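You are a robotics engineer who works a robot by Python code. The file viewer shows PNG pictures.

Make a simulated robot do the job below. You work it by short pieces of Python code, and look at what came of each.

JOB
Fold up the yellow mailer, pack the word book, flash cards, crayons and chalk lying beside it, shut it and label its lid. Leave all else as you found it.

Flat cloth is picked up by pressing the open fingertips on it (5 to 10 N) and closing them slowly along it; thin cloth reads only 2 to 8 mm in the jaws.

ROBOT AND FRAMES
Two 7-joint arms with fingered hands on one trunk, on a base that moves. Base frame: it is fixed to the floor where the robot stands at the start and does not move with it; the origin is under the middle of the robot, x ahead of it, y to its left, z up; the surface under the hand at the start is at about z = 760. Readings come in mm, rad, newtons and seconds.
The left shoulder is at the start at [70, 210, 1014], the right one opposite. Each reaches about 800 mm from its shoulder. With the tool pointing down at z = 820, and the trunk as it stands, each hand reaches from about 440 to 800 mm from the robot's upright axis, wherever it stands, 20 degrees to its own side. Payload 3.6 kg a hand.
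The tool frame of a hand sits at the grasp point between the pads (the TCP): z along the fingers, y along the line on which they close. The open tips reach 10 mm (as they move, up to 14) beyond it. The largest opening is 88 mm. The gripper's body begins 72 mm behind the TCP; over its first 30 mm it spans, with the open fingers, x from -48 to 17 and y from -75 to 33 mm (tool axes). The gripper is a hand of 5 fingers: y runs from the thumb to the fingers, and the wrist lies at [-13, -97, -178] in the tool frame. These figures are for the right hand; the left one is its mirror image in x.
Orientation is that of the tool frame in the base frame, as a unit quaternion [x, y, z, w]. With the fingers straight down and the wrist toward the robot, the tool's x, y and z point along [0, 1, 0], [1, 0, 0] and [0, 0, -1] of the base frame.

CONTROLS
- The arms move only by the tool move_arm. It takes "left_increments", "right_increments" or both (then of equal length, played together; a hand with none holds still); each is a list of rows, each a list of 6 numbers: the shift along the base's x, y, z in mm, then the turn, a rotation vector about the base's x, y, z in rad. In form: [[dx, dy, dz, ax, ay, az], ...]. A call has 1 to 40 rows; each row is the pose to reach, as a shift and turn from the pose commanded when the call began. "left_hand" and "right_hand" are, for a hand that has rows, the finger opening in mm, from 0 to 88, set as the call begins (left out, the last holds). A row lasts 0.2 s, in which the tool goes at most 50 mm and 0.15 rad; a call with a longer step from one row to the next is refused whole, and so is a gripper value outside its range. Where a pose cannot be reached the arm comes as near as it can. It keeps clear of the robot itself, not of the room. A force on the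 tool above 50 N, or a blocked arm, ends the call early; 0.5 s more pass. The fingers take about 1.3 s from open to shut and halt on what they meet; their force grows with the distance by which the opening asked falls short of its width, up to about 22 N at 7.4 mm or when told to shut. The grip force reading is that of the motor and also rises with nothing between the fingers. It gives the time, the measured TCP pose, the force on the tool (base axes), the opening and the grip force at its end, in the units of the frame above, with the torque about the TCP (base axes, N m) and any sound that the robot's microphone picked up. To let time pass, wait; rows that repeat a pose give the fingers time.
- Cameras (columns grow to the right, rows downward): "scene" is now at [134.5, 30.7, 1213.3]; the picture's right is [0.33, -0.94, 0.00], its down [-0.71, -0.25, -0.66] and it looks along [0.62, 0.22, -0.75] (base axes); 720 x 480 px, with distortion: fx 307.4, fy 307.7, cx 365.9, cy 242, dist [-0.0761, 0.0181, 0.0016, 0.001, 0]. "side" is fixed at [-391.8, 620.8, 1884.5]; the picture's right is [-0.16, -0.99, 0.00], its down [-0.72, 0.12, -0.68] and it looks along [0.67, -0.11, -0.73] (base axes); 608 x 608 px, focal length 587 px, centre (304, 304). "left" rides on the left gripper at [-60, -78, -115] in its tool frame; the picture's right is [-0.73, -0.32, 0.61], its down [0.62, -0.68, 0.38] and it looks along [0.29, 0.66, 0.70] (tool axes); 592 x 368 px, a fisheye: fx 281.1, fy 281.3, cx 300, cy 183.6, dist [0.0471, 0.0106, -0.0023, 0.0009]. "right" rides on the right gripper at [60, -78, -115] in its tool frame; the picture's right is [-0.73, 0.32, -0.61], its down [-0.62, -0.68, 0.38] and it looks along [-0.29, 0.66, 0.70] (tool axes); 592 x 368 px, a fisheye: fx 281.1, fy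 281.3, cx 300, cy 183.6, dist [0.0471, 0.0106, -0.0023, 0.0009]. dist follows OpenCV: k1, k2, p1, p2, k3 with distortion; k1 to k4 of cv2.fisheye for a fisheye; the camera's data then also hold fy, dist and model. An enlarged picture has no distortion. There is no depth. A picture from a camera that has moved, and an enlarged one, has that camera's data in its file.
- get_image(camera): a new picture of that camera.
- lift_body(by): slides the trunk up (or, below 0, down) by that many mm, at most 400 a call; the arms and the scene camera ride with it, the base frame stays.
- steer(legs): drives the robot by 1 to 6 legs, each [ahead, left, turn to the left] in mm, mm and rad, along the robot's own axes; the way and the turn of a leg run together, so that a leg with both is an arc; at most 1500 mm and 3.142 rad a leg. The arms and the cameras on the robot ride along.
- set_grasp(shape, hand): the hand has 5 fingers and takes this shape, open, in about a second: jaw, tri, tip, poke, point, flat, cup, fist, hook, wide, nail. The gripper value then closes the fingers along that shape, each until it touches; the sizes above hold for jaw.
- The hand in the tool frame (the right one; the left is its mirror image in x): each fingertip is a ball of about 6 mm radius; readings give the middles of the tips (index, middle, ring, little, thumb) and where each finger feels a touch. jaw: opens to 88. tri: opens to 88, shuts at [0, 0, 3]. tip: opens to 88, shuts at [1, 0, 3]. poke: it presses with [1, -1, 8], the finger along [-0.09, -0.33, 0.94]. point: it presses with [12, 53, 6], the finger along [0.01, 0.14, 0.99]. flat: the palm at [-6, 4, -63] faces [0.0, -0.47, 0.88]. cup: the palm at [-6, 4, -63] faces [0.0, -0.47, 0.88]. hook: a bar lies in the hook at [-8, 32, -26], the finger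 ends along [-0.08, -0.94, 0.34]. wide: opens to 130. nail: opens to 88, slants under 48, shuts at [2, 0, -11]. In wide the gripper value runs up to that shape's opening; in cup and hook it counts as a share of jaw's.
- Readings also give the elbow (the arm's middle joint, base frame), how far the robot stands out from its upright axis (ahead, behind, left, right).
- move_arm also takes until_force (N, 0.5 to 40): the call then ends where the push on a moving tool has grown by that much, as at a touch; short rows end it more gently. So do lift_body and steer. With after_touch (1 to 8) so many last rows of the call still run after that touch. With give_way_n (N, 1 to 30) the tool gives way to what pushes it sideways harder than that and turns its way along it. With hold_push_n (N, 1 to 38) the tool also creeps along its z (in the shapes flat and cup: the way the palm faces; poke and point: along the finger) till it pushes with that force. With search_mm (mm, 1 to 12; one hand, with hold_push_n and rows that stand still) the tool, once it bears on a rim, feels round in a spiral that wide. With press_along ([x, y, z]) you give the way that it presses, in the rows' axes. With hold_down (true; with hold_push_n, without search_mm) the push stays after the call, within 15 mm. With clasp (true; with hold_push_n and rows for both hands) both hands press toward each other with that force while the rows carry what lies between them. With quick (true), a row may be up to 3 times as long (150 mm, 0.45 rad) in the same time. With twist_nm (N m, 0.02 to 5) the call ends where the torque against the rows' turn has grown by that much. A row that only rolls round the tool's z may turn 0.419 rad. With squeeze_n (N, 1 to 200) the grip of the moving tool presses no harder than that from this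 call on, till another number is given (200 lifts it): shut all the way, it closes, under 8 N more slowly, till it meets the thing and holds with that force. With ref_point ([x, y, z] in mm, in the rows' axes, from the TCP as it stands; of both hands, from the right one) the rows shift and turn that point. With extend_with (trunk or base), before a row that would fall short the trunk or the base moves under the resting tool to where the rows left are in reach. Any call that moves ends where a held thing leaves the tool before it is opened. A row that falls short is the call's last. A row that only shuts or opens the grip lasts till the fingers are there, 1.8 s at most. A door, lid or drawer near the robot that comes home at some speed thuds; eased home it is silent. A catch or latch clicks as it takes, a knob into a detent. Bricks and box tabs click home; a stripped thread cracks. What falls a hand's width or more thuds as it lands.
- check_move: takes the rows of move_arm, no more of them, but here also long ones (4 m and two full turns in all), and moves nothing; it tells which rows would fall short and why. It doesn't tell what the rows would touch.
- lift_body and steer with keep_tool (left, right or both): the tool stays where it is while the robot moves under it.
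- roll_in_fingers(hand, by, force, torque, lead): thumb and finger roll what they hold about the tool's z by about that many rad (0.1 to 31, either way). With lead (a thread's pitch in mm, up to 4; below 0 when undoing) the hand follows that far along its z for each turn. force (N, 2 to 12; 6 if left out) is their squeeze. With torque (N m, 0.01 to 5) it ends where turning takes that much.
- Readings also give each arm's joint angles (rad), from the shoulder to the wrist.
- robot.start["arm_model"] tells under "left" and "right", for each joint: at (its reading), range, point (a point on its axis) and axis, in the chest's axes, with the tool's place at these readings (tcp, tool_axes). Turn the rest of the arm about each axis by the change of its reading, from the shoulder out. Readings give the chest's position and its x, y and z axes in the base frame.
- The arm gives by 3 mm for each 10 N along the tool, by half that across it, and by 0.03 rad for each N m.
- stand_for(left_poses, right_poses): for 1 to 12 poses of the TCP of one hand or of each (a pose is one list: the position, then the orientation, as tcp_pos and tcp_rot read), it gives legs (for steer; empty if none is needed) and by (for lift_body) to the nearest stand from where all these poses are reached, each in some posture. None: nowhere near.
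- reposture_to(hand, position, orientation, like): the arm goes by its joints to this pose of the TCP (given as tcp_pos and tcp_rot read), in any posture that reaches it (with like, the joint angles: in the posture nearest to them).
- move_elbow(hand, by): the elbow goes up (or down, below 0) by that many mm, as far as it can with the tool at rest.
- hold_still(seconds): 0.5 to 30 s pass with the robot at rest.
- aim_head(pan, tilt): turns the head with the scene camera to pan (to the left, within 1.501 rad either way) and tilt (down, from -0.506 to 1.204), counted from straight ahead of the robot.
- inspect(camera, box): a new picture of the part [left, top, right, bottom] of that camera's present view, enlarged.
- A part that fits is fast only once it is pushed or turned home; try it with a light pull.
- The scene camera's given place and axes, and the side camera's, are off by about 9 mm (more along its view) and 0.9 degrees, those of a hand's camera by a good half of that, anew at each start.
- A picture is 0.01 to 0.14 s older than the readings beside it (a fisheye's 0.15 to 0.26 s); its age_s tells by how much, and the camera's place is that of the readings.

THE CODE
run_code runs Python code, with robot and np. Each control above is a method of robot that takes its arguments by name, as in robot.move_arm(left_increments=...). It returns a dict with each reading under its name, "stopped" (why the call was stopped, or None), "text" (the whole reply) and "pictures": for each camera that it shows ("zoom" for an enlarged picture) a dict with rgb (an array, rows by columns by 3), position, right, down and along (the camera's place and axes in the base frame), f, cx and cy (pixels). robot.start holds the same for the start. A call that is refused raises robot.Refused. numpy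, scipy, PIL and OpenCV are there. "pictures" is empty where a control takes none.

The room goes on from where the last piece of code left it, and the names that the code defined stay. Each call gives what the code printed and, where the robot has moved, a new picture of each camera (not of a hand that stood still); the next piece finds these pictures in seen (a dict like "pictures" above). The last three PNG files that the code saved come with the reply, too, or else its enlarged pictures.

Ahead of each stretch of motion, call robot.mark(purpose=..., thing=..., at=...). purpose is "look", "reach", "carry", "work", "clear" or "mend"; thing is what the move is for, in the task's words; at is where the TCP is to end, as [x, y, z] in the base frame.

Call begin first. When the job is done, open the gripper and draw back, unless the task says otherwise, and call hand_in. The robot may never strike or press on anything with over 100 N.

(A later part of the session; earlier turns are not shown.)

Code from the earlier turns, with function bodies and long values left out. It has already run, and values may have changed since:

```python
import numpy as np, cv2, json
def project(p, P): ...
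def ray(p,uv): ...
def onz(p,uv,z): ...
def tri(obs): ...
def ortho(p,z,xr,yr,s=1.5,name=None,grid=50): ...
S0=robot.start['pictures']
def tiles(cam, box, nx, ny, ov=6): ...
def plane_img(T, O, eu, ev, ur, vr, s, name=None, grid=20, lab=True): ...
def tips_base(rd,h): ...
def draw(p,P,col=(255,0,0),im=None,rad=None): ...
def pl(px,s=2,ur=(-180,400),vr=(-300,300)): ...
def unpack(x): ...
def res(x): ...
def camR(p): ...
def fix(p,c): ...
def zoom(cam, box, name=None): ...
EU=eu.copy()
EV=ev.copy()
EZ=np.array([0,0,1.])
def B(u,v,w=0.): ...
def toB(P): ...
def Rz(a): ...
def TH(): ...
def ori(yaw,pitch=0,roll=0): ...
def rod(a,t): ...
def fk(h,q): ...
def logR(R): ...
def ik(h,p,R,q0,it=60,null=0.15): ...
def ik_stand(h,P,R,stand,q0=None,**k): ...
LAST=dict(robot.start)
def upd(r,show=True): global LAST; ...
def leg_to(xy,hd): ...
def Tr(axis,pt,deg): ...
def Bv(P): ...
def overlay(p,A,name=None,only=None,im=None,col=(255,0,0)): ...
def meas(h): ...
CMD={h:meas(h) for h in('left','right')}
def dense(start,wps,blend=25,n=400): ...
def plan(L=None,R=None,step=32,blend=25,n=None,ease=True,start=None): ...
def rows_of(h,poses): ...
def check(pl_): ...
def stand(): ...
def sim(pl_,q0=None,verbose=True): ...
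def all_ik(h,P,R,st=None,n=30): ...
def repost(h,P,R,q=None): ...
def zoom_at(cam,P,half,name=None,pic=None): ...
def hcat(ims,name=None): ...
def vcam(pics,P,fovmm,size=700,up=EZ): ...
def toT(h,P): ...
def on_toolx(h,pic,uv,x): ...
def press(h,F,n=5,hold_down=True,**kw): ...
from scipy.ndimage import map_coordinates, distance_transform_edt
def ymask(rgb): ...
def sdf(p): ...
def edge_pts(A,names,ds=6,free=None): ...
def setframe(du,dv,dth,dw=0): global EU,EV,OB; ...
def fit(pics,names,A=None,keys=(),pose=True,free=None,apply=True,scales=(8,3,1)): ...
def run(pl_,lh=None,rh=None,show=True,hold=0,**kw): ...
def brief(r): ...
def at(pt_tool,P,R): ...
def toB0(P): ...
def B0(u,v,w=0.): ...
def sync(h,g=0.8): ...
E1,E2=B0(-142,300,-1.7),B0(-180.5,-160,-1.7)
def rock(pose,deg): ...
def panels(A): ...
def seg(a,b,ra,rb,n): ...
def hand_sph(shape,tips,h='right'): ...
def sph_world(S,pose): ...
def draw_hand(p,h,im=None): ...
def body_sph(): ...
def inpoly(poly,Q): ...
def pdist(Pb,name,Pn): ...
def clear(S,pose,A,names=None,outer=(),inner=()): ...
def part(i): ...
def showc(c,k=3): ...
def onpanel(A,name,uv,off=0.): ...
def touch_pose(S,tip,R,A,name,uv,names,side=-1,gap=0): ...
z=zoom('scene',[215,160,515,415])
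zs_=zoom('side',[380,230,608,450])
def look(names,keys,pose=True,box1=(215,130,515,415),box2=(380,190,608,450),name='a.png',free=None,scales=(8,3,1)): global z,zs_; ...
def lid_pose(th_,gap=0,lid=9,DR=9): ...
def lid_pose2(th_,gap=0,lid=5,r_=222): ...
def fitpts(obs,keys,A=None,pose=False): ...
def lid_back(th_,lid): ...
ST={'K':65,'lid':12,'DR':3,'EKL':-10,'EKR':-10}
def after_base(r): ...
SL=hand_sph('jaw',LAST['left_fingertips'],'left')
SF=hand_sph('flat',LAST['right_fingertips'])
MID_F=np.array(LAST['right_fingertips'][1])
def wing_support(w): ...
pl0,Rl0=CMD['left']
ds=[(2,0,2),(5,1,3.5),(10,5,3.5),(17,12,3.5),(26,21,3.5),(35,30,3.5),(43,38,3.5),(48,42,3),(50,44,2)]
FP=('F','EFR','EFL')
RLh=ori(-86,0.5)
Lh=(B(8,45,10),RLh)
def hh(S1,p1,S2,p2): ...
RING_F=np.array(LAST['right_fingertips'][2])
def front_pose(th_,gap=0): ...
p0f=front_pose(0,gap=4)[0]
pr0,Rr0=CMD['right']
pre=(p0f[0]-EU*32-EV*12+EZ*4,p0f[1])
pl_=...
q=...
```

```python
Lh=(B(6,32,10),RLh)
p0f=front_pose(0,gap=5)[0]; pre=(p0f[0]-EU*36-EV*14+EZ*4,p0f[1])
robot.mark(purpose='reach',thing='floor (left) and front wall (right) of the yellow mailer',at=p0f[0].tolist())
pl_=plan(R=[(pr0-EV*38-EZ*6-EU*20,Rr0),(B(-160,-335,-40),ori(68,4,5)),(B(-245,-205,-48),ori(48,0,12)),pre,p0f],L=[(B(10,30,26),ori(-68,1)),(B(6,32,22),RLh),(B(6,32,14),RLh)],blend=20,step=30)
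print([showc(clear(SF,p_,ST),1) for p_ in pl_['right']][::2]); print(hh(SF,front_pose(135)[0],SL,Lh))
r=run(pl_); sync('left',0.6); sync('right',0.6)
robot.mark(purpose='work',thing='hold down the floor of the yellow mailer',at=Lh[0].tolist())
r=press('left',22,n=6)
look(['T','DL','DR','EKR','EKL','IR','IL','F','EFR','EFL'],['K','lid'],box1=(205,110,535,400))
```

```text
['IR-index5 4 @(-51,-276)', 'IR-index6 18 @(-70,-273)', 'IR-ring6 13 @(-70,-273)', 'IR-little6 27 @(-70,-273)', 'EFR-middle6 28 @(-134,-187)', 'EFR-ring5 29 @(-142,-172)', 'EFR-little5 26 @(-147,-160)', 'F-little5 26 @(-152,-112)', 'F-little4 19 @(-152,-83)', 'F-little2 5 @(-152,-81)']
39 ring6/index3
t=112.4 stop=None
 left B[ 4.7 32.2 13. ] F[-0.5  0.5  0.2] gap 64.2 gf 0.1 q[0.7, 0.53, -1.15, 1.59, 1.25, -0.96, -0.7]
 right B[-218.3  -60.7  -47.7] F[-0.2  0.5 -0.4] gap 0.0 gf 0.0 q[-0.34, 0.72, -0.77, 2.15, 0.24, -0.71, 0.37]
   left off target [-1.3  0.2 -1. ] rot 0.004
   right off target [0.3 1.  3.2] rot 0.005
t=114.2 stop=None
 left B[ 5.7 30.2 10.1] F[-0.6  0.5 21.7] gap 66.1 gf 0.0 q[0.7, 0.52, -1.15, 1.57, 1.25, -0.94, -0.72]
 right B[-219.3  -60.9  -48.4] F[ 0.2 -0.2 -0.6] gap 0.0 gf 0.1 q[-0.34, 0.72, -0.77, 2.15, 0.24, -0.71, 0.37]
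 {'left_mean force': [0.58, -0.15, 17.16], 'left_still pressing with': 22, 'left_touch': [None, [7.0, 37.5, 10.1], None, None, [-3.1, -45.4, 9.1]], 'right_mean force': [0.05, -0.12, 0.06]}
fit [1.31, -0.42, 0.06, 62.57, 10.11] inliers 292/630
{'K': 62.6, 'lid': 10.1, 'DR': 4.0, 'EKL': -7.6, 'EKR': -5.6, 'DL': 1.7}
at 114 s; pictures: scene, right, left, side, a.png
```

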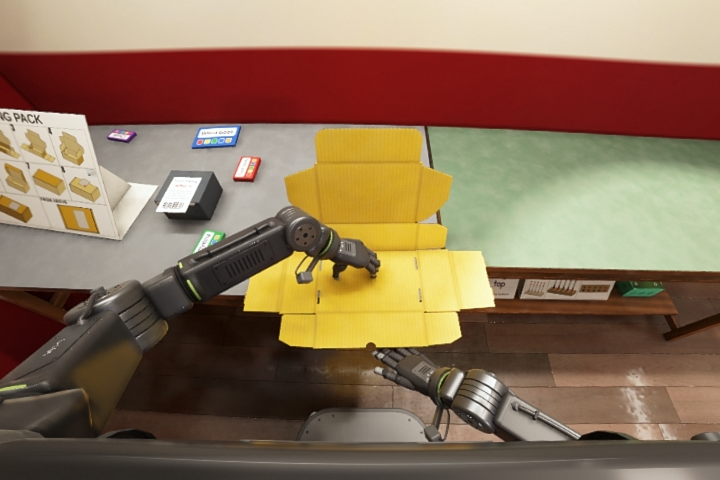

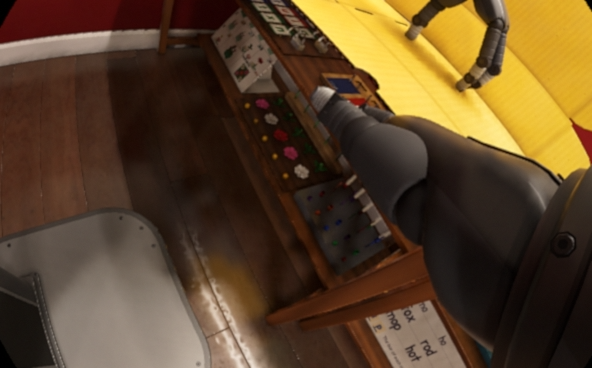

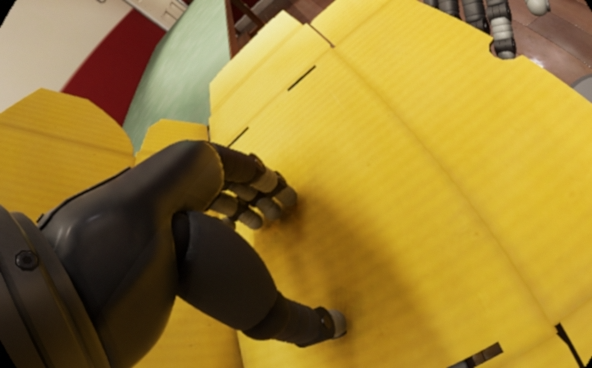

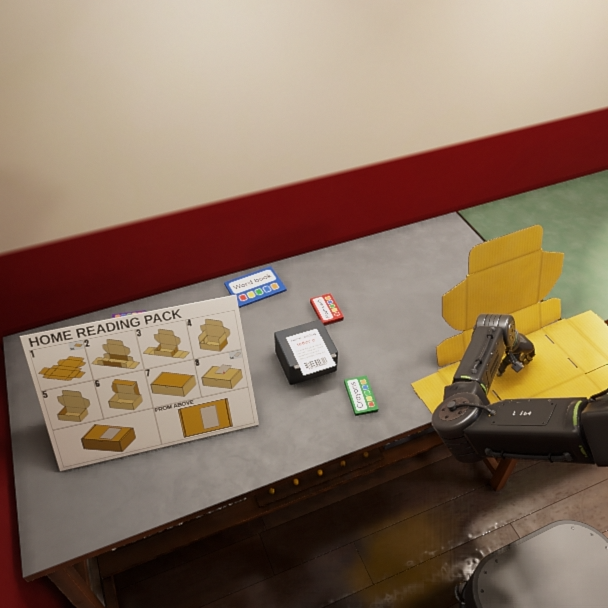

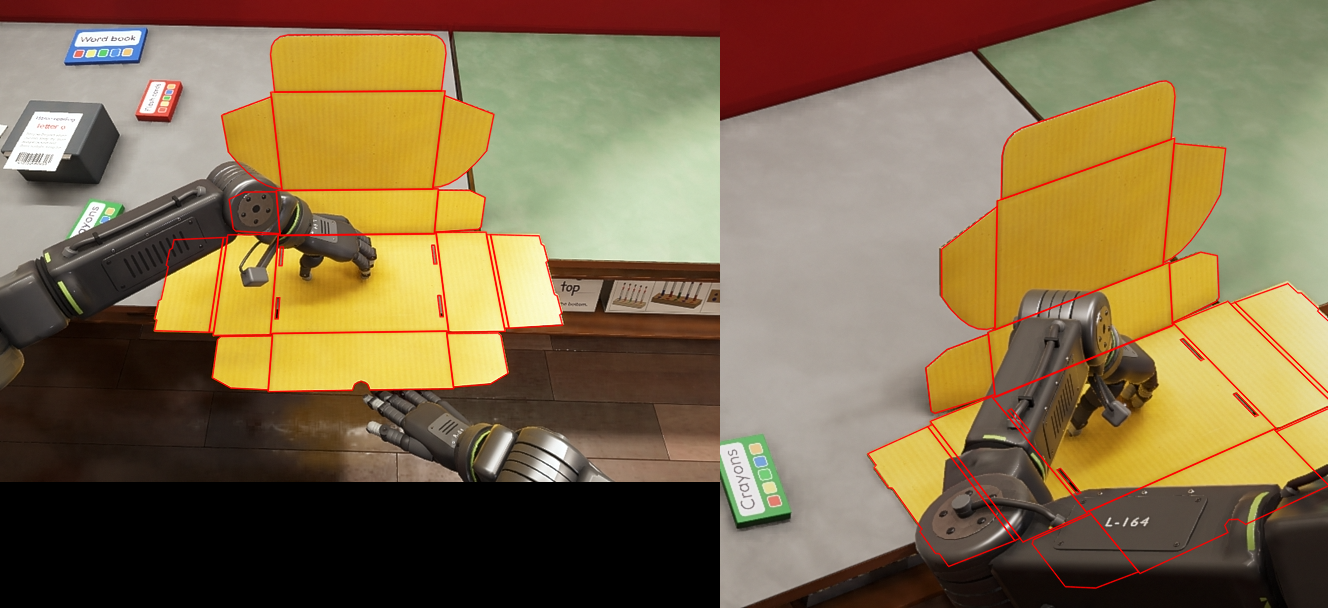

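```python
ps=[front_pose(t)[0] for t in (2,8,16,25,35,46,57,68,79,90,100,110,119,126,130)]
robot.mark(purpose='work',thing='fold up the front wall and crease it past upright',at=ps[-1][0].tolist())
r=run({'right':ps})
ST['F']=125
look(['T','DL','DR','EKR','IR','IL','EFR','EFL'],['F','EFR','EFL'],box1=(205,110,535,400))
a=zoom('left',[300,0,592,260]); overlay(a,ST,'b.png',only=FP);
```

```text
t=117.8 stop=None
 left B[ 4.6 32.1  9.8] F[-0.4  2.6 21.9] gap 65.5 gf 0.0 q[0.7, 0.52, -1.16, 1.56, 1.25, -0.95, -0.72]
 right B[-129.1  -67.5   57.1] F[-2.6  0.5  0. ] gap 0.0 gf 0.1 q[0.36, 0.72, -1.0, 2.28, 0.57, -1.41, 0.52]
 {'left_still pressing with': 22, 'left_touch': [None, [6.5, 40.3, 8.7], None, None, [-3.1, -43.9, 8.6]], 'right_touch': [None, None, [-31.1, 90.7, -24.4], None, None]}
   right off target [-2.4  1.7  1.5] rot 0.009
fit [0.37, 0.11, -0.03, 172.77, 75.23, -129.21] inliers 201/516
{'K': 62.6, 'lid': 10.1, 'DR': 4.0, 'EKL': -7.6, 'EKR': -5.6, 'DL': 1.7, 'F': 172.8, 'EFR': 75.2, 'EFL': -129.2}
at 118 s; pictures: scene, right, side, a.png, b.png
```

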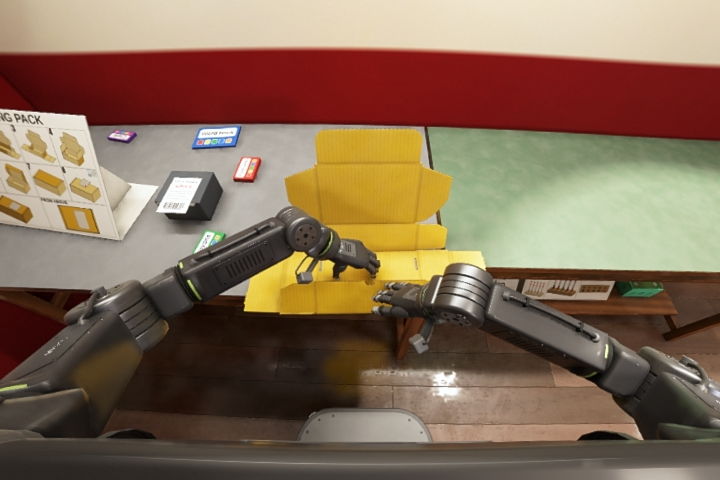

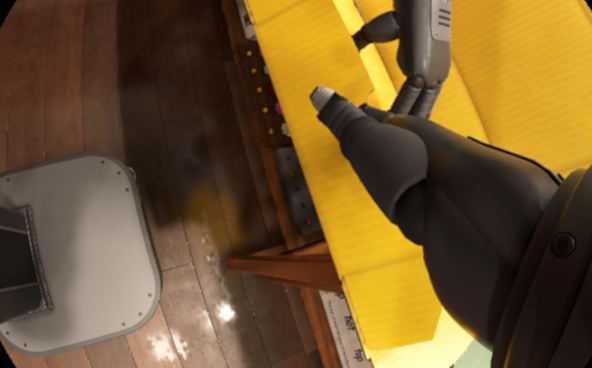

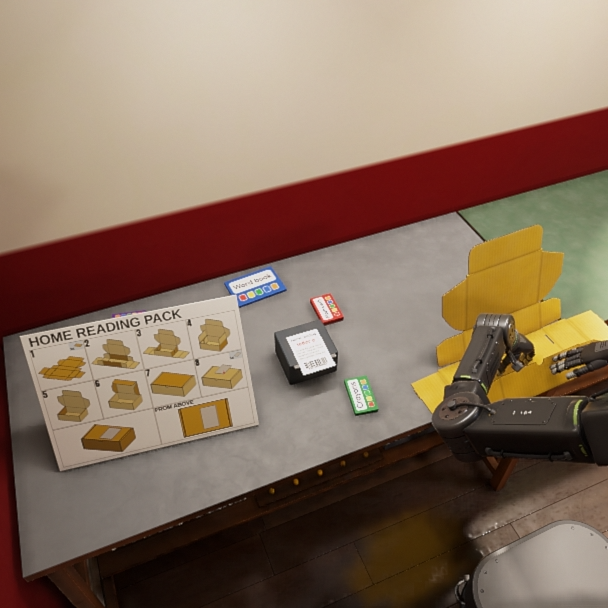

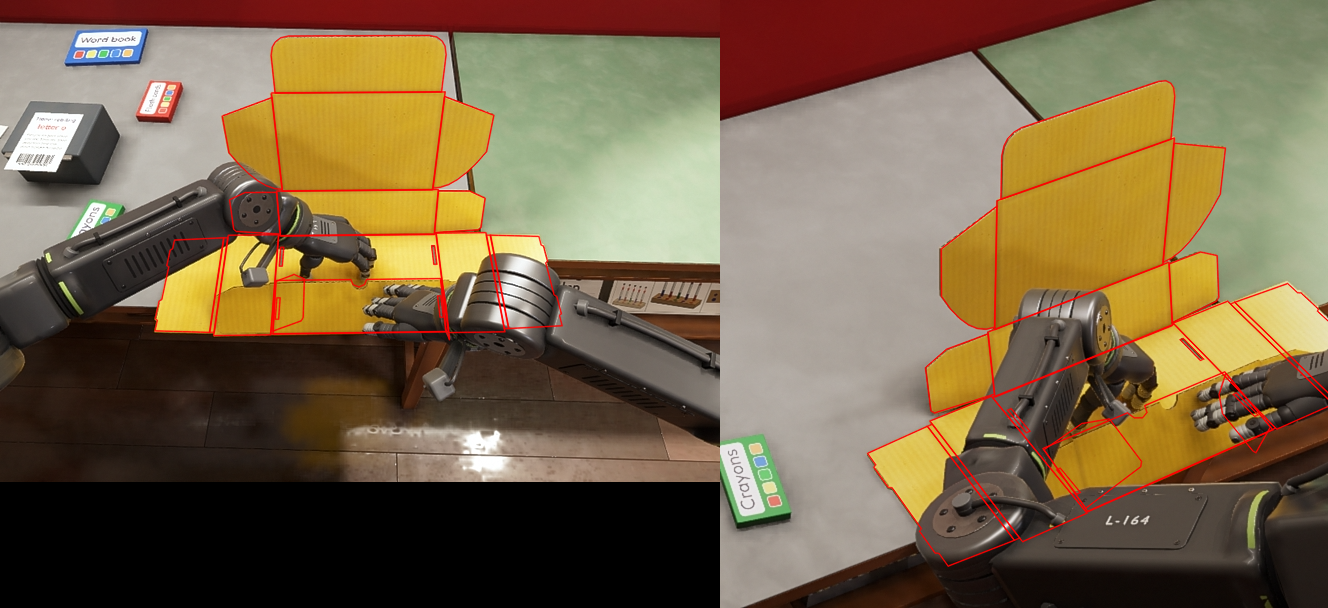

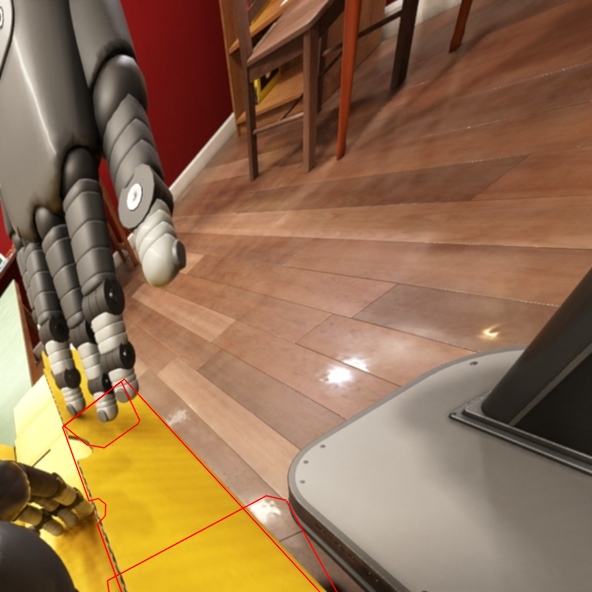

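```python
def edt(p):
    if 'edt' not in p:
        g=cv2.GaussianBlur(p['rgb'],(3,3),0); e=cv2.Canny(g,30,70)
        near=cv2.dilate(ymask(g).astype(np.uint8),np.ones((7,7),np.uint8))>0
        p['edt']=distance_transform_edt(~((e>0)&near))
    return p['edt']
ALLE={'F':[2,3,4,5,6,7],'K':[], 'lid':[], 'T':list(range(1,12))}
for n in'LR':
    ALLE['EF'+n]=[0,1,2,3,4]; ALLE['EK'+n]=[0,1,2,3,4]; ALLE['D'+n]=[0,1,2,3,4,5,6,7]; ALLE['I'+n]=[0,1,2,3,4,5,6,7,8,9,10]; ALLE['W'+n]=[0,2]
def ecost(pics,A,names):
    Pb=Bv(edge_pts(A,names,ds=3,free=ALLE)); c=0
    for p in pics:
        uv=project(p,Pb)-0.5; H,W=p['rgb'].shape[:2]; dep=(Pb-p['position'])@p['along']
        ins=(uv[:,0]>1)&(uv[:,0]<W-2)&(uv[:,1]>1)&(uv[:,1]<H-2)&(dep>0)
        d=map_coordinates(edt(p),[uv[:,1],uv[:,0]],order=1,mode='nearest')*dep/p['f']
        c+=np.where(ins,np.minimum(d,3),3).mean()
    return c/len(pics)
def scan(pics,key,names,lo,hi,step=1.):
    xs=np.arange(lo,hi+step/2,step); cs=[ecost(pics,{**ST,key:x},names) for x in xs]; i=int(np.argmin(cs)); ST[key]=float(xs[i])
    print(key,xs[i],'cost %.2f (median %.2f)'%(cs[i],np.median(cs))); return xs[i]
def views(box1=None,box2=None):
    global z,zs_
    sc=fix(robot.get_image(camera='scene')['pictures']['scene'],'scene') if box1 is None else None
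    if box1 is None:
        c=project(sc,B(0,0,60))[0]; box1=(c[0]-150,c[1]-100,c[0]+150,c[1]+100)
    if box2 is None:
        c=project(fix(S0['side'],'side'),B(0,0,70))[0]; l=min(c[0]-95,608-190); box2=(l,c[1]-95,l+190,c[1]+95)
    z=zoom('scene',box1); zs_=zoom('side',box2); return [z,zs_]
def show(name='a.png',pics=None): hcat([overlay(p,ST) for p in (pics or [z,zs_])],name); print({k:round(v,1) for k,v in ST.items()})
ST.update(F=125,EFR=0,EFL=0); V=views()
scan(V,'F',['F'],90,150); scan(V,'EFL',['EFL'],-40,40); scan(V,'EFR',['EFR'],-40,40); show()
print(LAST['right_fingertips'])
```

```text
F 130.0 cost 0.46 (median 2.33)
EFL -4.0 cost 1.81 (median 2.48)
EFR 3.0 cost 2.31 (median 2.48)
{'K': 62.6, 'lid': 10.1, 'DR': 4.0, 'EKL': -7.6, 'EKR': -5.6, 'DL': 1.7, 'F': 130.0, 'EFR': 3.0, 'EFL': -4.0}
[[9.7, 81.2, -19.8], [-8.6, 86.8, -13.5], [-27.6, 84.7, -23.5], [-46.1, 64.5, -30.3], [34.4, 48.1, -38.5]]
at 118 s; pictures: a.png
```

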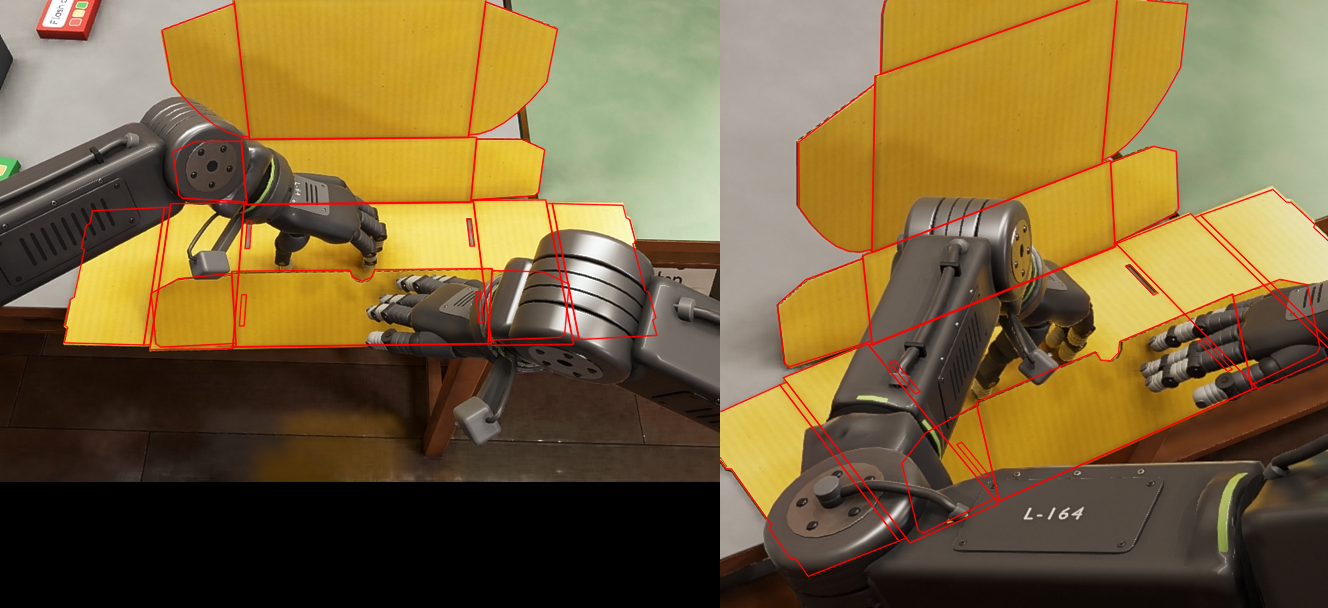

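```python
ST['EFR']=-4
ps=[front_pose(t)[0] for t in (134,138,142,146,149)]
robot.mark(purpose='work',thing='crease the front wall',at=ps[-1][0].tolist())
r=run({'right':ps},until_force=4.5)
V=views(); scan(V,'F',['F'],120,160); scan(V,'EFL',['EFL'],-40,20); show('b.png')
th0=ST['F']
ps=[front_pose(t,gap=g)[0] for t,g in ((th0-6,0),(th0-18,0),(th0-32,0),(98,0),(85,1),(72,3),(62,6),(57,10))]
robot.mark(purpose='clear',thing='front wall of the yellow mailer',at=ps[-1][0].tolist())
r=run({'right':ps})
V=views(); scan(V,'F',['F'],50,110); scan(V,'EFL',['EFL'],-30,30); scan(V,'EFR',['EFR'],-30,30); show()
```

```text
t=119.2 stop=stopped in row 4 (right hand): the force on the tool changed by as much as was asked; the commanded pose now lies on the row's line, as far along as the tool got
 left B[ 3.8 32.3  9.7] F[-1.3  2.9 21.6] gap 63.3 gf 0.2 q[0.7, 0.52, -1.15, 1.57, 1.26, -0.94, -0.73]
 right B[-120.9  -66.5   52.1] F[-1.3  1.2  2.8] gap 0.0 gf 0.1 q[0.42, 0.72, -1.06, 2.24, 0.58, -1.38, 0.55]
 {'left_still pressing with': 22, 'left_touch': [None, [7.1, 39.3, 9.5], None, None, [-2.7, -42.6, 8.2]], 'right_touch': [None, None, [-31.8, 88.6, -20.6], None, None]}
   right off target [-9.4  3.   9.6] rot 0.023
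F 138.0 cost 0.54 (median 1.86)
EFL -10.0 cost 1.76 (median 2.14)
{'K': 62.6, 'lid': 10.1, 'DR': 4.0, 'EKL': -7.6, 'EKR': -5.6, 'DL': 1.7, 'F': 138.0, 'EFR': -4, 'EFL': -10.0}
t=121.4 stop=None
 left B[ 4.  31.7 10. ] F[-1.2  1.4 22.2] gap 66.8 gf 0.0 q[0.7, 0.52, -1.16, 1.57, 1.25, -0.94, -0.72]
 right B[-210.5  -60.9   30.9] F[ 0.2 -0.1 -0.5] gap 0.0 gf 0.0 q[0.14, 0.94, -1.19, 2.42, 0.17, -0.99, 0.86]
 {'left_still pressing with': 22, 'left_touch': [None, [6.5, 40.1, 9.7], None, None, [-2.8, -44.6, 9.0]]}
   right off target [ 0.7 -0.3 -1.8] rot 0.002
F 71.0 cost 0.41 (median 2.81)
EFL -2.0 cost 1.53 (median 2.65)
EFR -1.0 cost 1.33 (median 2.33)
{'K': 62.6, 'lid': 10.1, 'DR': 4.0, 'EKL': -7.6, 'EKR': -5.6, 'DL': 1.7, 'F': 71.0, 'EFR': -1.0, 'EFL': -2.0}
at 121 s; pictures: scene, right, side, b.png, a.png
```

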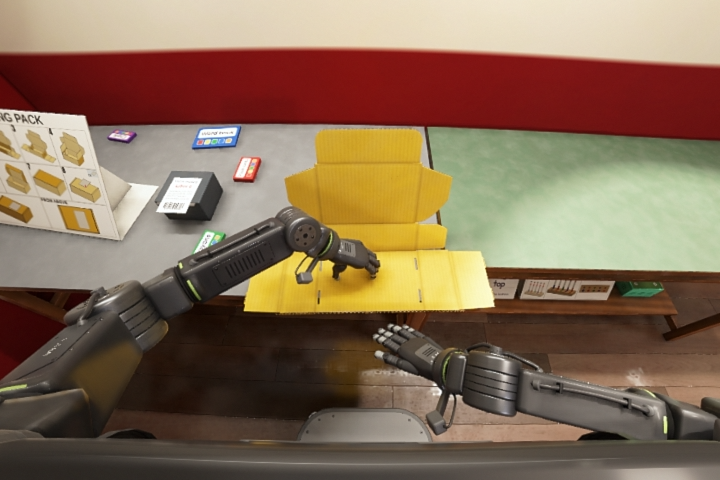

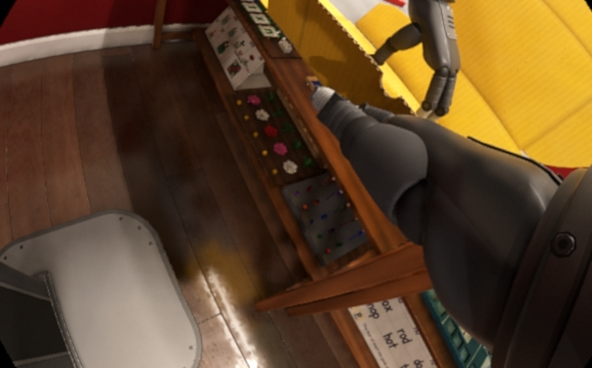

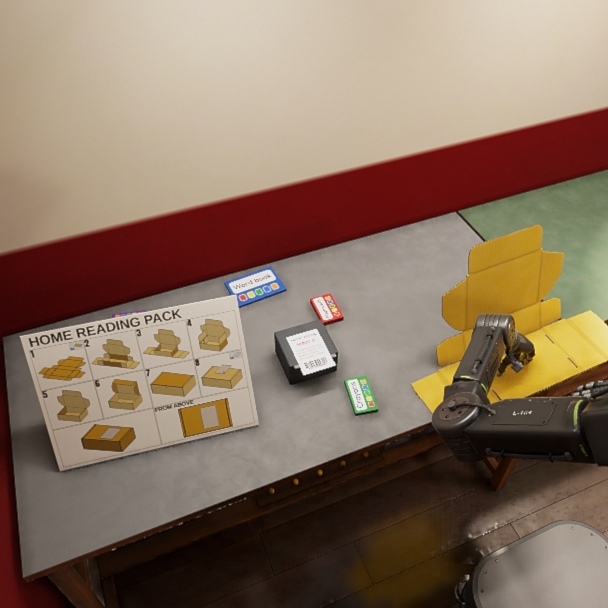

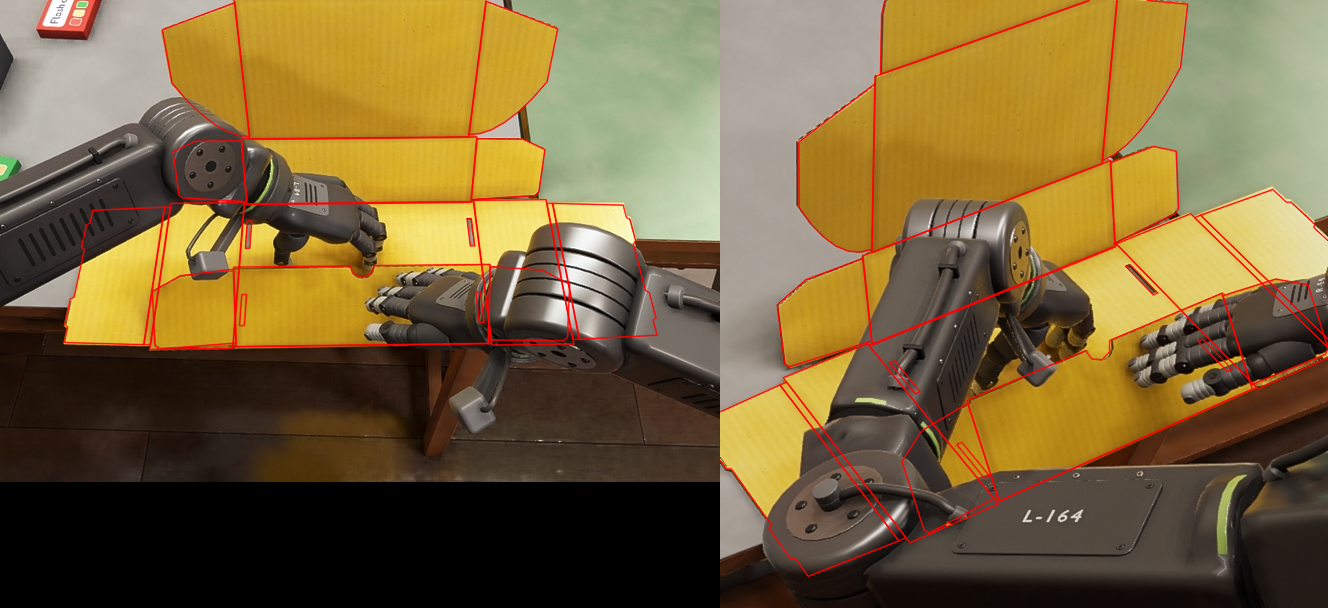

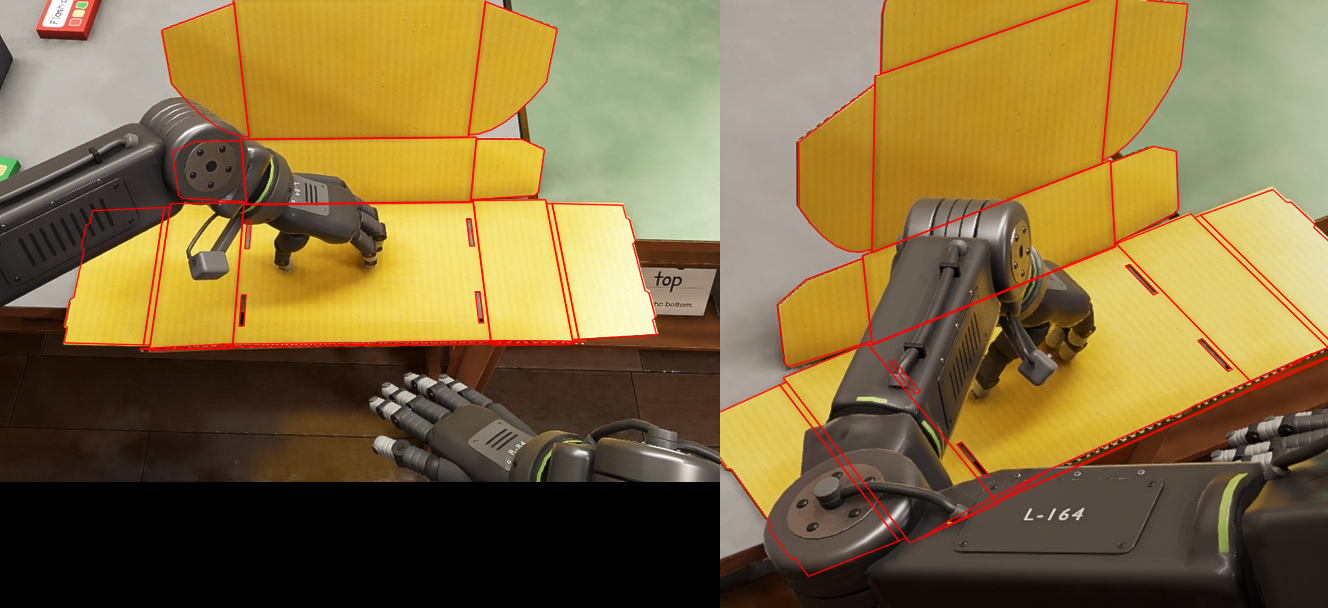

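```python
def jaw_tips(g,h='right'):
    t=np.clip(g/88,0,1); o=np.array([[5,49,2],[-9,50,3],[-23,50,0],[-36,48,-16],[0,-50,1.]]); s=np.array([[5,6,3],[-9,6,3],[-23,6,0],[-36,8,-10],[0,-7,3.]])
    T=s+(o-s)*t
    return T*([-1,1,1] if h=='left' else 1)
def push_angle(S,pose,A,key,name,e0,side='outer',emax=178):
    """smallest angle >= e0 at which the panel is free of the hand"""
    e=e0
    while e<emax:
        c=clear(S,pose,{**A,key:e},(name,))[0]
        if c[0]>-0.3: return e,c
        e+=1
    return e,c
def densify(wps,start,ds=4):
    Pp,Rr,l=dense(start,wps,blend=8); n=max(2,int(l/ds)); i=np.linspace(0,len(Pp)-1,n).astype(int); M=Rr.as_matrix()
    return [(Pp[k],M[k]) for k in i]
SJ=hand_sph('jaw',jaw_tips(22)); IDX_J=jaw_tips(22)[0]
def ear_front_path(s=-1,h='right'):
    f=lambda u,v,w,yaw,p=6: at(jaw_tips(22,h)[0],B(u,s*v,w),ori(-s*yaw,p))
    return [f(-122,162,52,32),f(-88,160,52,28),f(-62,152,52,20),f(-54,135,52,10),f(-58,112,51,4),f(-62,85,50,2),f(-63,60,50,2)]
W=ear_front_path(); e=-1; q=np.array(LAST['right_joint angles'])
for k,p_ in enumerate(densify(W[1:],W[0],3)):
    A={**ST,'F':np.interp(k,[0,6,12],[71,78,82])}
    e,c=push_angle(SJ,p_,A,'EFR','EFR',e)
    if k%4==0 or k>44:
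        q,ep,er,mg,pts=ik_stand('right',*p_,stand(),q,it=40,null=0.05)
        print(k,toB(p_[0]),'e',e,showc([c]),'| wall',showc(clear(SJ,p_,A,('F',))),'| hands',hh(SJ,p_,SL,meas('left')),'| ik',round(ep,1),round(mg,2),np.round(q,1).tolist())
```

```text
0 [-133.7 -175.2   53. ] e 5 EFR-middle4 -0 @(-146,-163) | wall F-index3 34 @(-152,-116) | hands 173 index3/index2 | ik 0.0 0.12 [0.1, 1.3, -1.0, 2.4, 0.0, -0.7, 1.0]
4 [-121.6 -174.2   53. ] e 14 EFR-middle4 0 @(-146,-164) | wall F-index3 32 @(-152,-116) | hands 165 index3/index2 | ik 0.0 0.14 [0.2, 1.3, -1.0, 2.4, 0.1, -0.7, 0.9]
8 [-109.4 -173.1   53. ] e 23 EFR-middle4 0 @(-145,-166) | wall F-index3 31 @(-152,-116) | hands 158 index3/index2 | ik 0.0 0.16 [0.2, 1.2, -1.0, 2.4, 0.1, -0.7, 0.9]
12 [ -98.9 -171.5   53. ] e 30 EFR-middle4 -0 @(-144,-168) | wall F-index3 32 @(-152,-116) | hands 152 index3/index2 | ik 0.0 0.18 [0.2, 1.2, -1.0, 2.3, 0.1, -0.8, 0.9]
16 [ -91.5 -168.7   53. ] e 38 EFR-middle4 0 @(-143,-170) | wall F-index4 33 @(-146,-116) | hands 147 index4/index3 | ik 0.0 0.19 [0.2, 1.2, -1.0, 2.3, 0.1, -0.8, 0.9]
20 [ -84.4 -165.8   53. ] e 46 EFR-index4 0 @(-144,-158) | wall F-index6 34 @(-128,-116) | hands 142 index4/index3 | ik 0.0 0.19 [0.2, 1.1, -1.0, 2.3, 0.1, -0.9, 1.0]
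24 [ -77.9 -162.8   53. ] e 54 EFR-index3 -0 @(-146,-162) | wall F-index6 35 @(-127,-116) | hands 138 index4/index3 | ik 0.0 0.2 [0.2, 1.1, -1.0, 2.3, 0.1, -0.9, 1.0]
28 [ -74.9 -158.6   53. ] e 60 EFR-index3 -0 @(-146,-162) | wall F-index6 34 @(-126,-116) | hands 133 index4/index3 | ik 0.0 0.2 [0.2, 1.1, -1.0, 2.3, 0.1, -1.0, 1.0]
32 [ -73.4 -153.8   53. ] e 66 EFR-index3 0 @(-146,-162) | wall F-index6 31 @(-126,-116) | hands 129 index4/index3 | ik 0.0 0.2 [0.2, 1.0, -1.0, 2.3, 0.1, -1.0, 1.0]
36 [ -71.9 -149.3   53. ] e 71 EFR-index3 0 @(-146,-162) | wall F-index6 30 @(-126,-116) | hands 125 index4/index3 | ik 0.0 0.2 [0.2, 1.0, -1.0, 2.3, 0.0, -1.1, 1.1]
40 [ -70.5 -144.5   53. ] e 76 EFR-index3 0 @(-146,-162) | wall F-thumb0 25 @(-127,-116) | hands 121 index4/index3 | ik 0.0 0.2 [0.2, 1.0, -1.0, 2.3, 0.0, -1.1, 1.1]
44 [ -70.9 -137.1   52.7] e 84 EFR-index4 0 @(-142,-158) | wall F-thumb0 17 @(-127,-116) | hands 116 index4/index3 | ik 0.0 0.2 [0.2, 0.9, -1.0, 2.3, -0.0, -1.2, 1.1]
45 [ -71.4 -134.6   52.6] e 87 EFR-index4 0 @(-142,-157) | wall F-thumb0 14 @(-127,-116) | hands 114 index4/index3 | ik 0.0 0.2 [0.2, 0.9, -1.0, 2.3, -0.0, -1.2, 1.1]
46 [ -71.9 -132.1   52.5] e 90 EFR-index4 0 @(-142,-156) | wall F-thumb0 12 @(-127,-116) | hands 112 index4/index3 | ik 0.0 0.19 [0.2, 0.9, -1.0, 2.3, -0.0, -1.2, 1.1]
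47 [ -72.3 -130.    52.5] e 93 EFR-index4 0 @(-142,-155) | wall F-thumb0 10 @(-127,-116) | hands 110 index4/index2 | ik 0.0 0.17 [0.2, 0.8, -0.9, 2.3, -0.0, -1.2, 1.1]
48 [ -72.8 -127.5   52.4] e 96 EFR-index4 0 @(-142,-155) | wall F-thumb0 8 @(-127,-116) | hands 108 index4/index2 | ik 0.0 0.16 [0.1, 0.8, -0.9, 2.3, -0.1, -1.3, 1.1]
49 [ -73.3 -125.    52.3] e 99 EFR-index6 -0 @(-125,-142) | wall F-thumb0 5 @(-127,-116) | hands 106 index4/index2 | ik 0.0 0.14 [0.1, 0.8, -0.9, 2.3, -0.1, -1.3, 1.0]
50 [ -73.7 -122.4   52.2] e 105 EFR-index6 0 @(-125,-141) | wall F-thumb0 4 @(-127,-116) | hands 105 index4/index2 | ik 0.0 0.13 [0.0, 0.7, -0.8, 2.3, -0.1, -1.3, 1.0]
51 [ -74.1 -120.2   52.1] e 109 EFR-index6 -0 @(-125,-141) | wall F-thumb0 2 @(-127,-116) | hands 103 index4/index2 | ik 0.0 0.13 [-0.0, 0.7, -0.7, 2.3, -0.1, -1.3, 0.9]
52 [ -74.6 -117.4   52. ] e 115 EFR-index6 -0 @(-125,-141) | wall F-thumb0 1 @(-127,-116) | hands 101 index4/index2 | ik 0.0 0.13 [-0.1, 0.6, -0.7, 2.3, -0.1, -1.3, 0.8]
53 [ -75.1 -114.5   51.9] e 122 EFR-index6 0 @(-125,-141) | wall F-thumb0 1 @(-127,-116) | hands 99 index4/index2 | ik 0.0 0.14 [-0.2, 0.5, -0.6, 2.3, -0.2, -1.3, 0.7]
54 [ -75.6 -111.5   51.7] e 128 EFR-index6 0 @(-125,-141) | wall F-thumb0 2 @(-126,-113) | hands 96 index4/index2 | ik 0.0 0.15 [-0.2, 0.4, -0.5, 2.3, -0.2, -1.3, 0.6]
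55 [ -76.1 -108.4   51.6] e 133 EFR-index6 -0 @(-125,-142) | wall F-thumb0 2 @(-126,-109) | hands 94 index4/index2 | ik 0.0 0.17 [-0.3, 0.3, -0.4, 2.3, -0.2, -1.2, 0.4]
56 [ -76.5 -105.7   51.5] e 138 EFR-index6 0 @(-125,-143) | wall F-thumb0 3 @(-126,-107) | hands 92 index4/index2 | ik 0.0 0.19 [-0.3, 0.2, -0.4, 2.3, -0.2, -1.2, 0.3]
57 [ -76.9 -102.6   51.4] e 143 EFR-index6 0 @(-125,-145) | wall F-thumb0 3 @(-126,-103) | hands 89 index4/index2 | ik 0.0 0.2 [-0.4, 0.1, -0.3, 2.3, -0.2, -1.2, 0.3]
58 [-77.4 -99.4  51.3] e 147 EFR-index6 0 @(-125,-147) | wall F-thumb0 4 @(-126,-100) | hands 87 index4/index2 | ik 0.0 0.21 [-0.4, 0.1, -0.3, 2.3, -0.3, -1.2, 0.3]
59 [-77.9 -96.3  51.2] e 150 EFR-index6 -0 @(-125,-149) | wall F-thumb0 4 @(-126,-97) | hands 85 index4/index2 | ik 0.0 0.21 [-0.4, 0.0, -0.3, 2.3, -0.3, -1.2, 0.3]
60 [-78.2 -93.7  51.1] e 153 EFR-index6 0 @(-125,-150) | wall F-thumb0 5 @(-126,-94) | hands 83 index4/index2 | ik 0.0 0.21 [-0.4, 0.0, -0.4, 2.3, -0.3, -1.2, 0.3]
61 [-78.5 -90.5  51.1] e 156 EFR-index6 0 @(-125,-153) | wall F-thumb0 5 @(-126,-91) | hands 80 index4/index2 | ik 0.0 0.21 [-0.4, 0.0, -0.4, 2.3, -0.3, -1.2, 0.3]
62 [-78.8 -87.3  51. ] e 158 EFR-index6 0 @(-125,-155) | wall F-thumb0 5 @(-126,-88) | hands 78 index4/index2 | ik 0.0 0.21 [-0.4, 0.0, -0.4, 2.3, -0.3, -1.2, 0.3]
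63 [-79.  -84.2  51. ] e 160 EFR-index6 0 @(-125,-158) | wall F-thumb0 5 @(-126,-85) | hands 76 index4/index2 | ik 0.0 0.21 [-0.4, 0.0, -0.4, 2.3, -0.3, -1.2, 0.3]
64 [-79.1 -81.   51. ] e 161 EFR-index6 -0 @(-125,-161) | wall F-thumb0 5 @(-126,-82) | hands 73 index4/index2 | ik 0.0 0.21 [-0.4, 0.0, -0.4, 2.3, -0.3, -1.2, 0.3]
65 [-79.3 -78.3  51. ] e 163 EFR-index6 1 @(-125,-163) | wall F-thumb0 6 @(-126,-79) | hands 71 index4/index2 | ik 0.0 0.21 [-0.4, 0.0, -0.4, 2.3, -0.3, -1.2, 0.3]
66 [-79.4 -75.1  51. ] e 164 EFR-index6 0 @(-125,-166) | wall F-thumb0 6 @(-126,-76) | hands 69 index4/index2 | ik 0.0 0.21 [-0.4, -0.0, -0.4, 2.3, -0.4, -1.2, 0.3]
67 [-79.5 -72.   51. ] e 165 EFR-index6 0 @(-125,-169) | wall F-thumb0 6 @(-126,-73) | hands 67 index4/index2 | ik 0.0 0.21 [-0.4, -0.0, -0.4, 2.3, -0.4, -1.2, 0.3]
68 [-79.6 -68.8  51. ] e 166 EFR-index6 0 @(-125,-172) | wall F-thumb0 6 @(-126,-69) | hands 65 index4/index2 | ik 0.0 0.21 [-0.4, -0.0, -0.4, 2.3, -0.4, -1.2, 0.3]
69 [-79.8 -65.6  51. ] e 167 EFR-index6 0 @(-125,-175) | wall F-thumb0 6 @(-126,-66) | hands 63 index4/index2 | ik 0.0 0.21 [-0.4, -0.0, -0.4, 2.3, -0.4, -1.2, 0.3]
at 121 s; pictures: none, as the robot has not moved
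```

```python
def ear_front_path(s=-1,h='right'):
    f=lambda u,v,w,yaw,p: at(jaw_tips(22,h)[0],B(u,s*v,w),ori(-s*yaw,p))
    return [f(-130,162,50,34,6),f(-98,161,51,30,7),f(-73,152,54,22,10),f(-66,135,56,12,13),f(-69,113,56,6,14),f(-70,85,56,4,14),f(-70,59,56,4,14)]
W=ear_front_path(); e=-1
for k,p_ in enumerate(densify(W[1:],W[0],3)):
    A={**ST,'F':71}
    e,c=push_angle(SJ,p_,A,'EFR','EFR',e)
    if k%6==0: print(k,toB(p_[0]),'e',e,showc([c]),'| wall',showc(clear(SJ,p_,A,('F',))),'| hands',hh(SJ,p_,SL,meas('left')))
print(e,showc([c]),showc(clear(SJ,p_,A,('F',))))
robot.mark(purpose='reach',thing='front right ear of the yellow mailer',at=W[0][0].tolist())
r=upd(robot.set_grasp(shape='jaw',hand='right'),False)
pl_=plan(R=[(B(-185,-130,45),ori(36,3)),W[0]],step=22)
pl2=plan(R=W[1:],start={'right':W[0]},step=13,blend=8)
full={'right':pl_['right']+pl2['right']}; sim(full); check(full)
r=run(pl_,rh=22,hold=1); sync('right',0.6); print(r['right_fingertips'])
```

```text
0 [-141.3 -175.6   51. ] e -1 EFR-middle4 2 @(-146,-163) | wall F-index3 36 @(-152,-116) | hands 177 middle3/index3
6 [-123.3 -174.6   51.4] e 18 EFR-middle4 0 @(-145,-165) | wall F-index3 32 @(-152,-116) | hands 167 index3/index2
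12 [-107.5 -172.5   51.9] e 34 EFR-middle3 -0 @(-144,-168) | wall F-index4 34 @(-146,-116) | hands 157 index3/index2
18 [ -97.8 -168.1   52.8] e 45 EFR-index3 -0 @(-147,-160) | wall F-index5 35 @(-137,-116) | hands 150 index4/index3
24 [ -88.7 -163.6   53.6] e 56 EFR-index3 -0 @(-146,-163) | wall F-index6 35 @(-128,-116) | hands 143 index4/index3
30 [ -85.4 -157.4   54.1] e 63 EFR-index3 -0 @(-146,-163) | wall F-index6 32 @(-127,-116) | hands 138 index4/index3
36 [ -83.5 -150.8   54.5] e 70 EFR-index3 0 @(-146,-162) | wall F-index6 30 @(-127,-116) | hands 133 index4/index2
42 [ -82.  -143.8   54.8] e 77 EFR-index3 0 @(-146,-162) | wall F-thumb0 24 @(-130,-116) | hands 127 index4/index2
48 [ -83.4 -131.7   54.8] e 91 EFR-index4 0 @(-143,-156) | wall F-thumb0 12 @(-130,-116) | hands 118 index4/index2
54 [ -85.3 -117.1   54.6] e 117 EFR-index6 -0 @(-128,-141) | wall F-thumb0 1 @(-131,-116) | hands 108 index4/index2
60 [-86.2 -98.9  54.6] e 145 EFR-index6 0 @(-128,-149) | wall F-thumb0 1 @(-131,-100) | hands 94 index4/index2
66 [-86.5 -80.9  54.6] e 157 EFR-index6 -0 @(-128,-163) | wall F-thumb0 2 @(-131,-82) | hands 81 index4/index2
163 EFR-index6 0 @(-128,-177) F-thumb0 2 @(-131,-66)
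sim right rows 29 bad [] min margin 0.04 at 3 q [-0.34, 0.25, -0.59, 2.28, -0.46, -1.1, 0.59] elbow [-456.4 -253.4  146.2]
check: every row is in reach
right fingertips at the last pose, as now bent (base frame): [[351.0, -97.0, 825.0], [356.0, -111.0, 823.0], [361.0, -123.0, 827.0], [362.0, -139.0, 844.0], [264.0, -130.0, 800.0]]
t=125.3 stop=None
 left B[ 4.1 31.5 10. ] F[-0.7  2.8 22.3] gap 66.4 gf 0.0 q[0.7, 0.52, -1.15, 1.57, 1.25, -0.94, -0.72]
 right B[-139.5 -175.4   50.3] F[-0.1 -0.6  0. ] gap 22.3 gf 0.1 q[0.1, 1.3, -1.04, 2.39, 0.03, -0.65, 0.94]
 {'left_still pressing with': 22, 'left_touch': [None, [6.5, 39.1, 10.7], None, None, [-3.3, -45.6, 8.5]]}
   right off target [ 1.8  0.3 -0.7] rot 0.004
[[5.5, 16.8, 2.9], [-8.1, 17.3, 2.5], [-23.6, 17.3, -1.0], [-36.5, 19.6, -9.9], [0.0, -17.4, 1.7]]
at 125 s; pictures: scene, right, side
```

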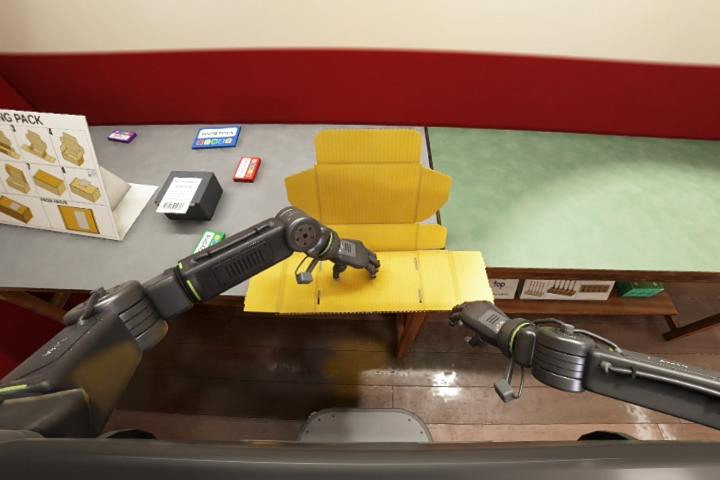

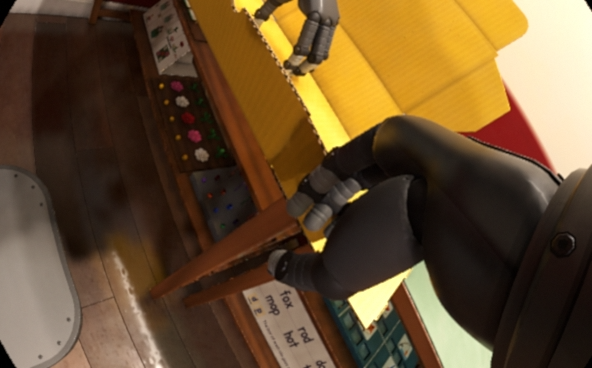

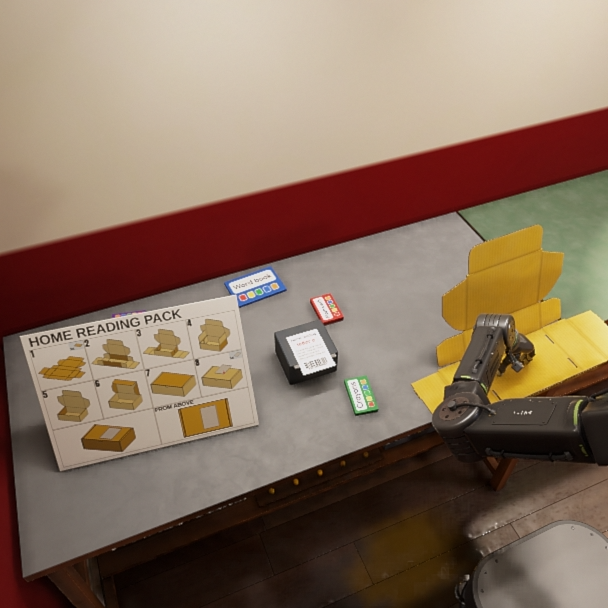

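```python
robot.mark(purpose='work',thing='fold in the front right ear',at=W[-1][0].tolist())
pl_=plan(R=W[1:4],step=13,blend=8)
r=run(pl_)
V=views(); scan(V,'F',['F'],50,110); scan(V,'EFR',['EFR'],30,120); show()
zr=zoom('right',[200,60,420,330]); overlay(zr,ST,'b.png',only=FP)
print(showc(clear(SJ,meas('right'),ST,FP)))
```

```text
t=128.3 stop=None
 left B[ 4.4 32.2 11.5] F[ 1.4  4.6 22.3] gap 65.1 gf 0.2 q[0.7, 0.52, -1.15, 1.57, 1.26, -0.94, -0.73]
 right B[ -83.2 -144.2   52.5] F[-5.4 -4.4 -0.2] gap 22.4 gf 0.1 q[0.06, 0.98, -0.95, 2.34, -0.22, -1.04, 1.17]
 {'left_still pressing with': 22, 'left_touch': [None, [6.9, 39.6, 9.1], None, None, [-2.9, -43.3, 8.8]], 'right_touch': [None, [-8.6, 34.0, -3.7], None, None, None]}
   right off target [-1.7 -0.8 -2.4] rot 0.007
F 107.0 cost 0.54 (median 2.83)
EFR 30.0 cost 1.76 (median 2.47)
{'K': 62.6, 'lid': 10.1, 'DR': 4.0, 'EKL': -7.6, 'EKR': -5.6, 'DL': 1.7, 'F': 107.0, 'EFR': 30.0, 'EFL': -2.0}
EFR-index4 7 @(-149,-129); F-index4 12 @(-152,-116); EFL-index3 242 @(-150,116)
at 128 s; pictures: scene, right, side, a.png, b.png
```

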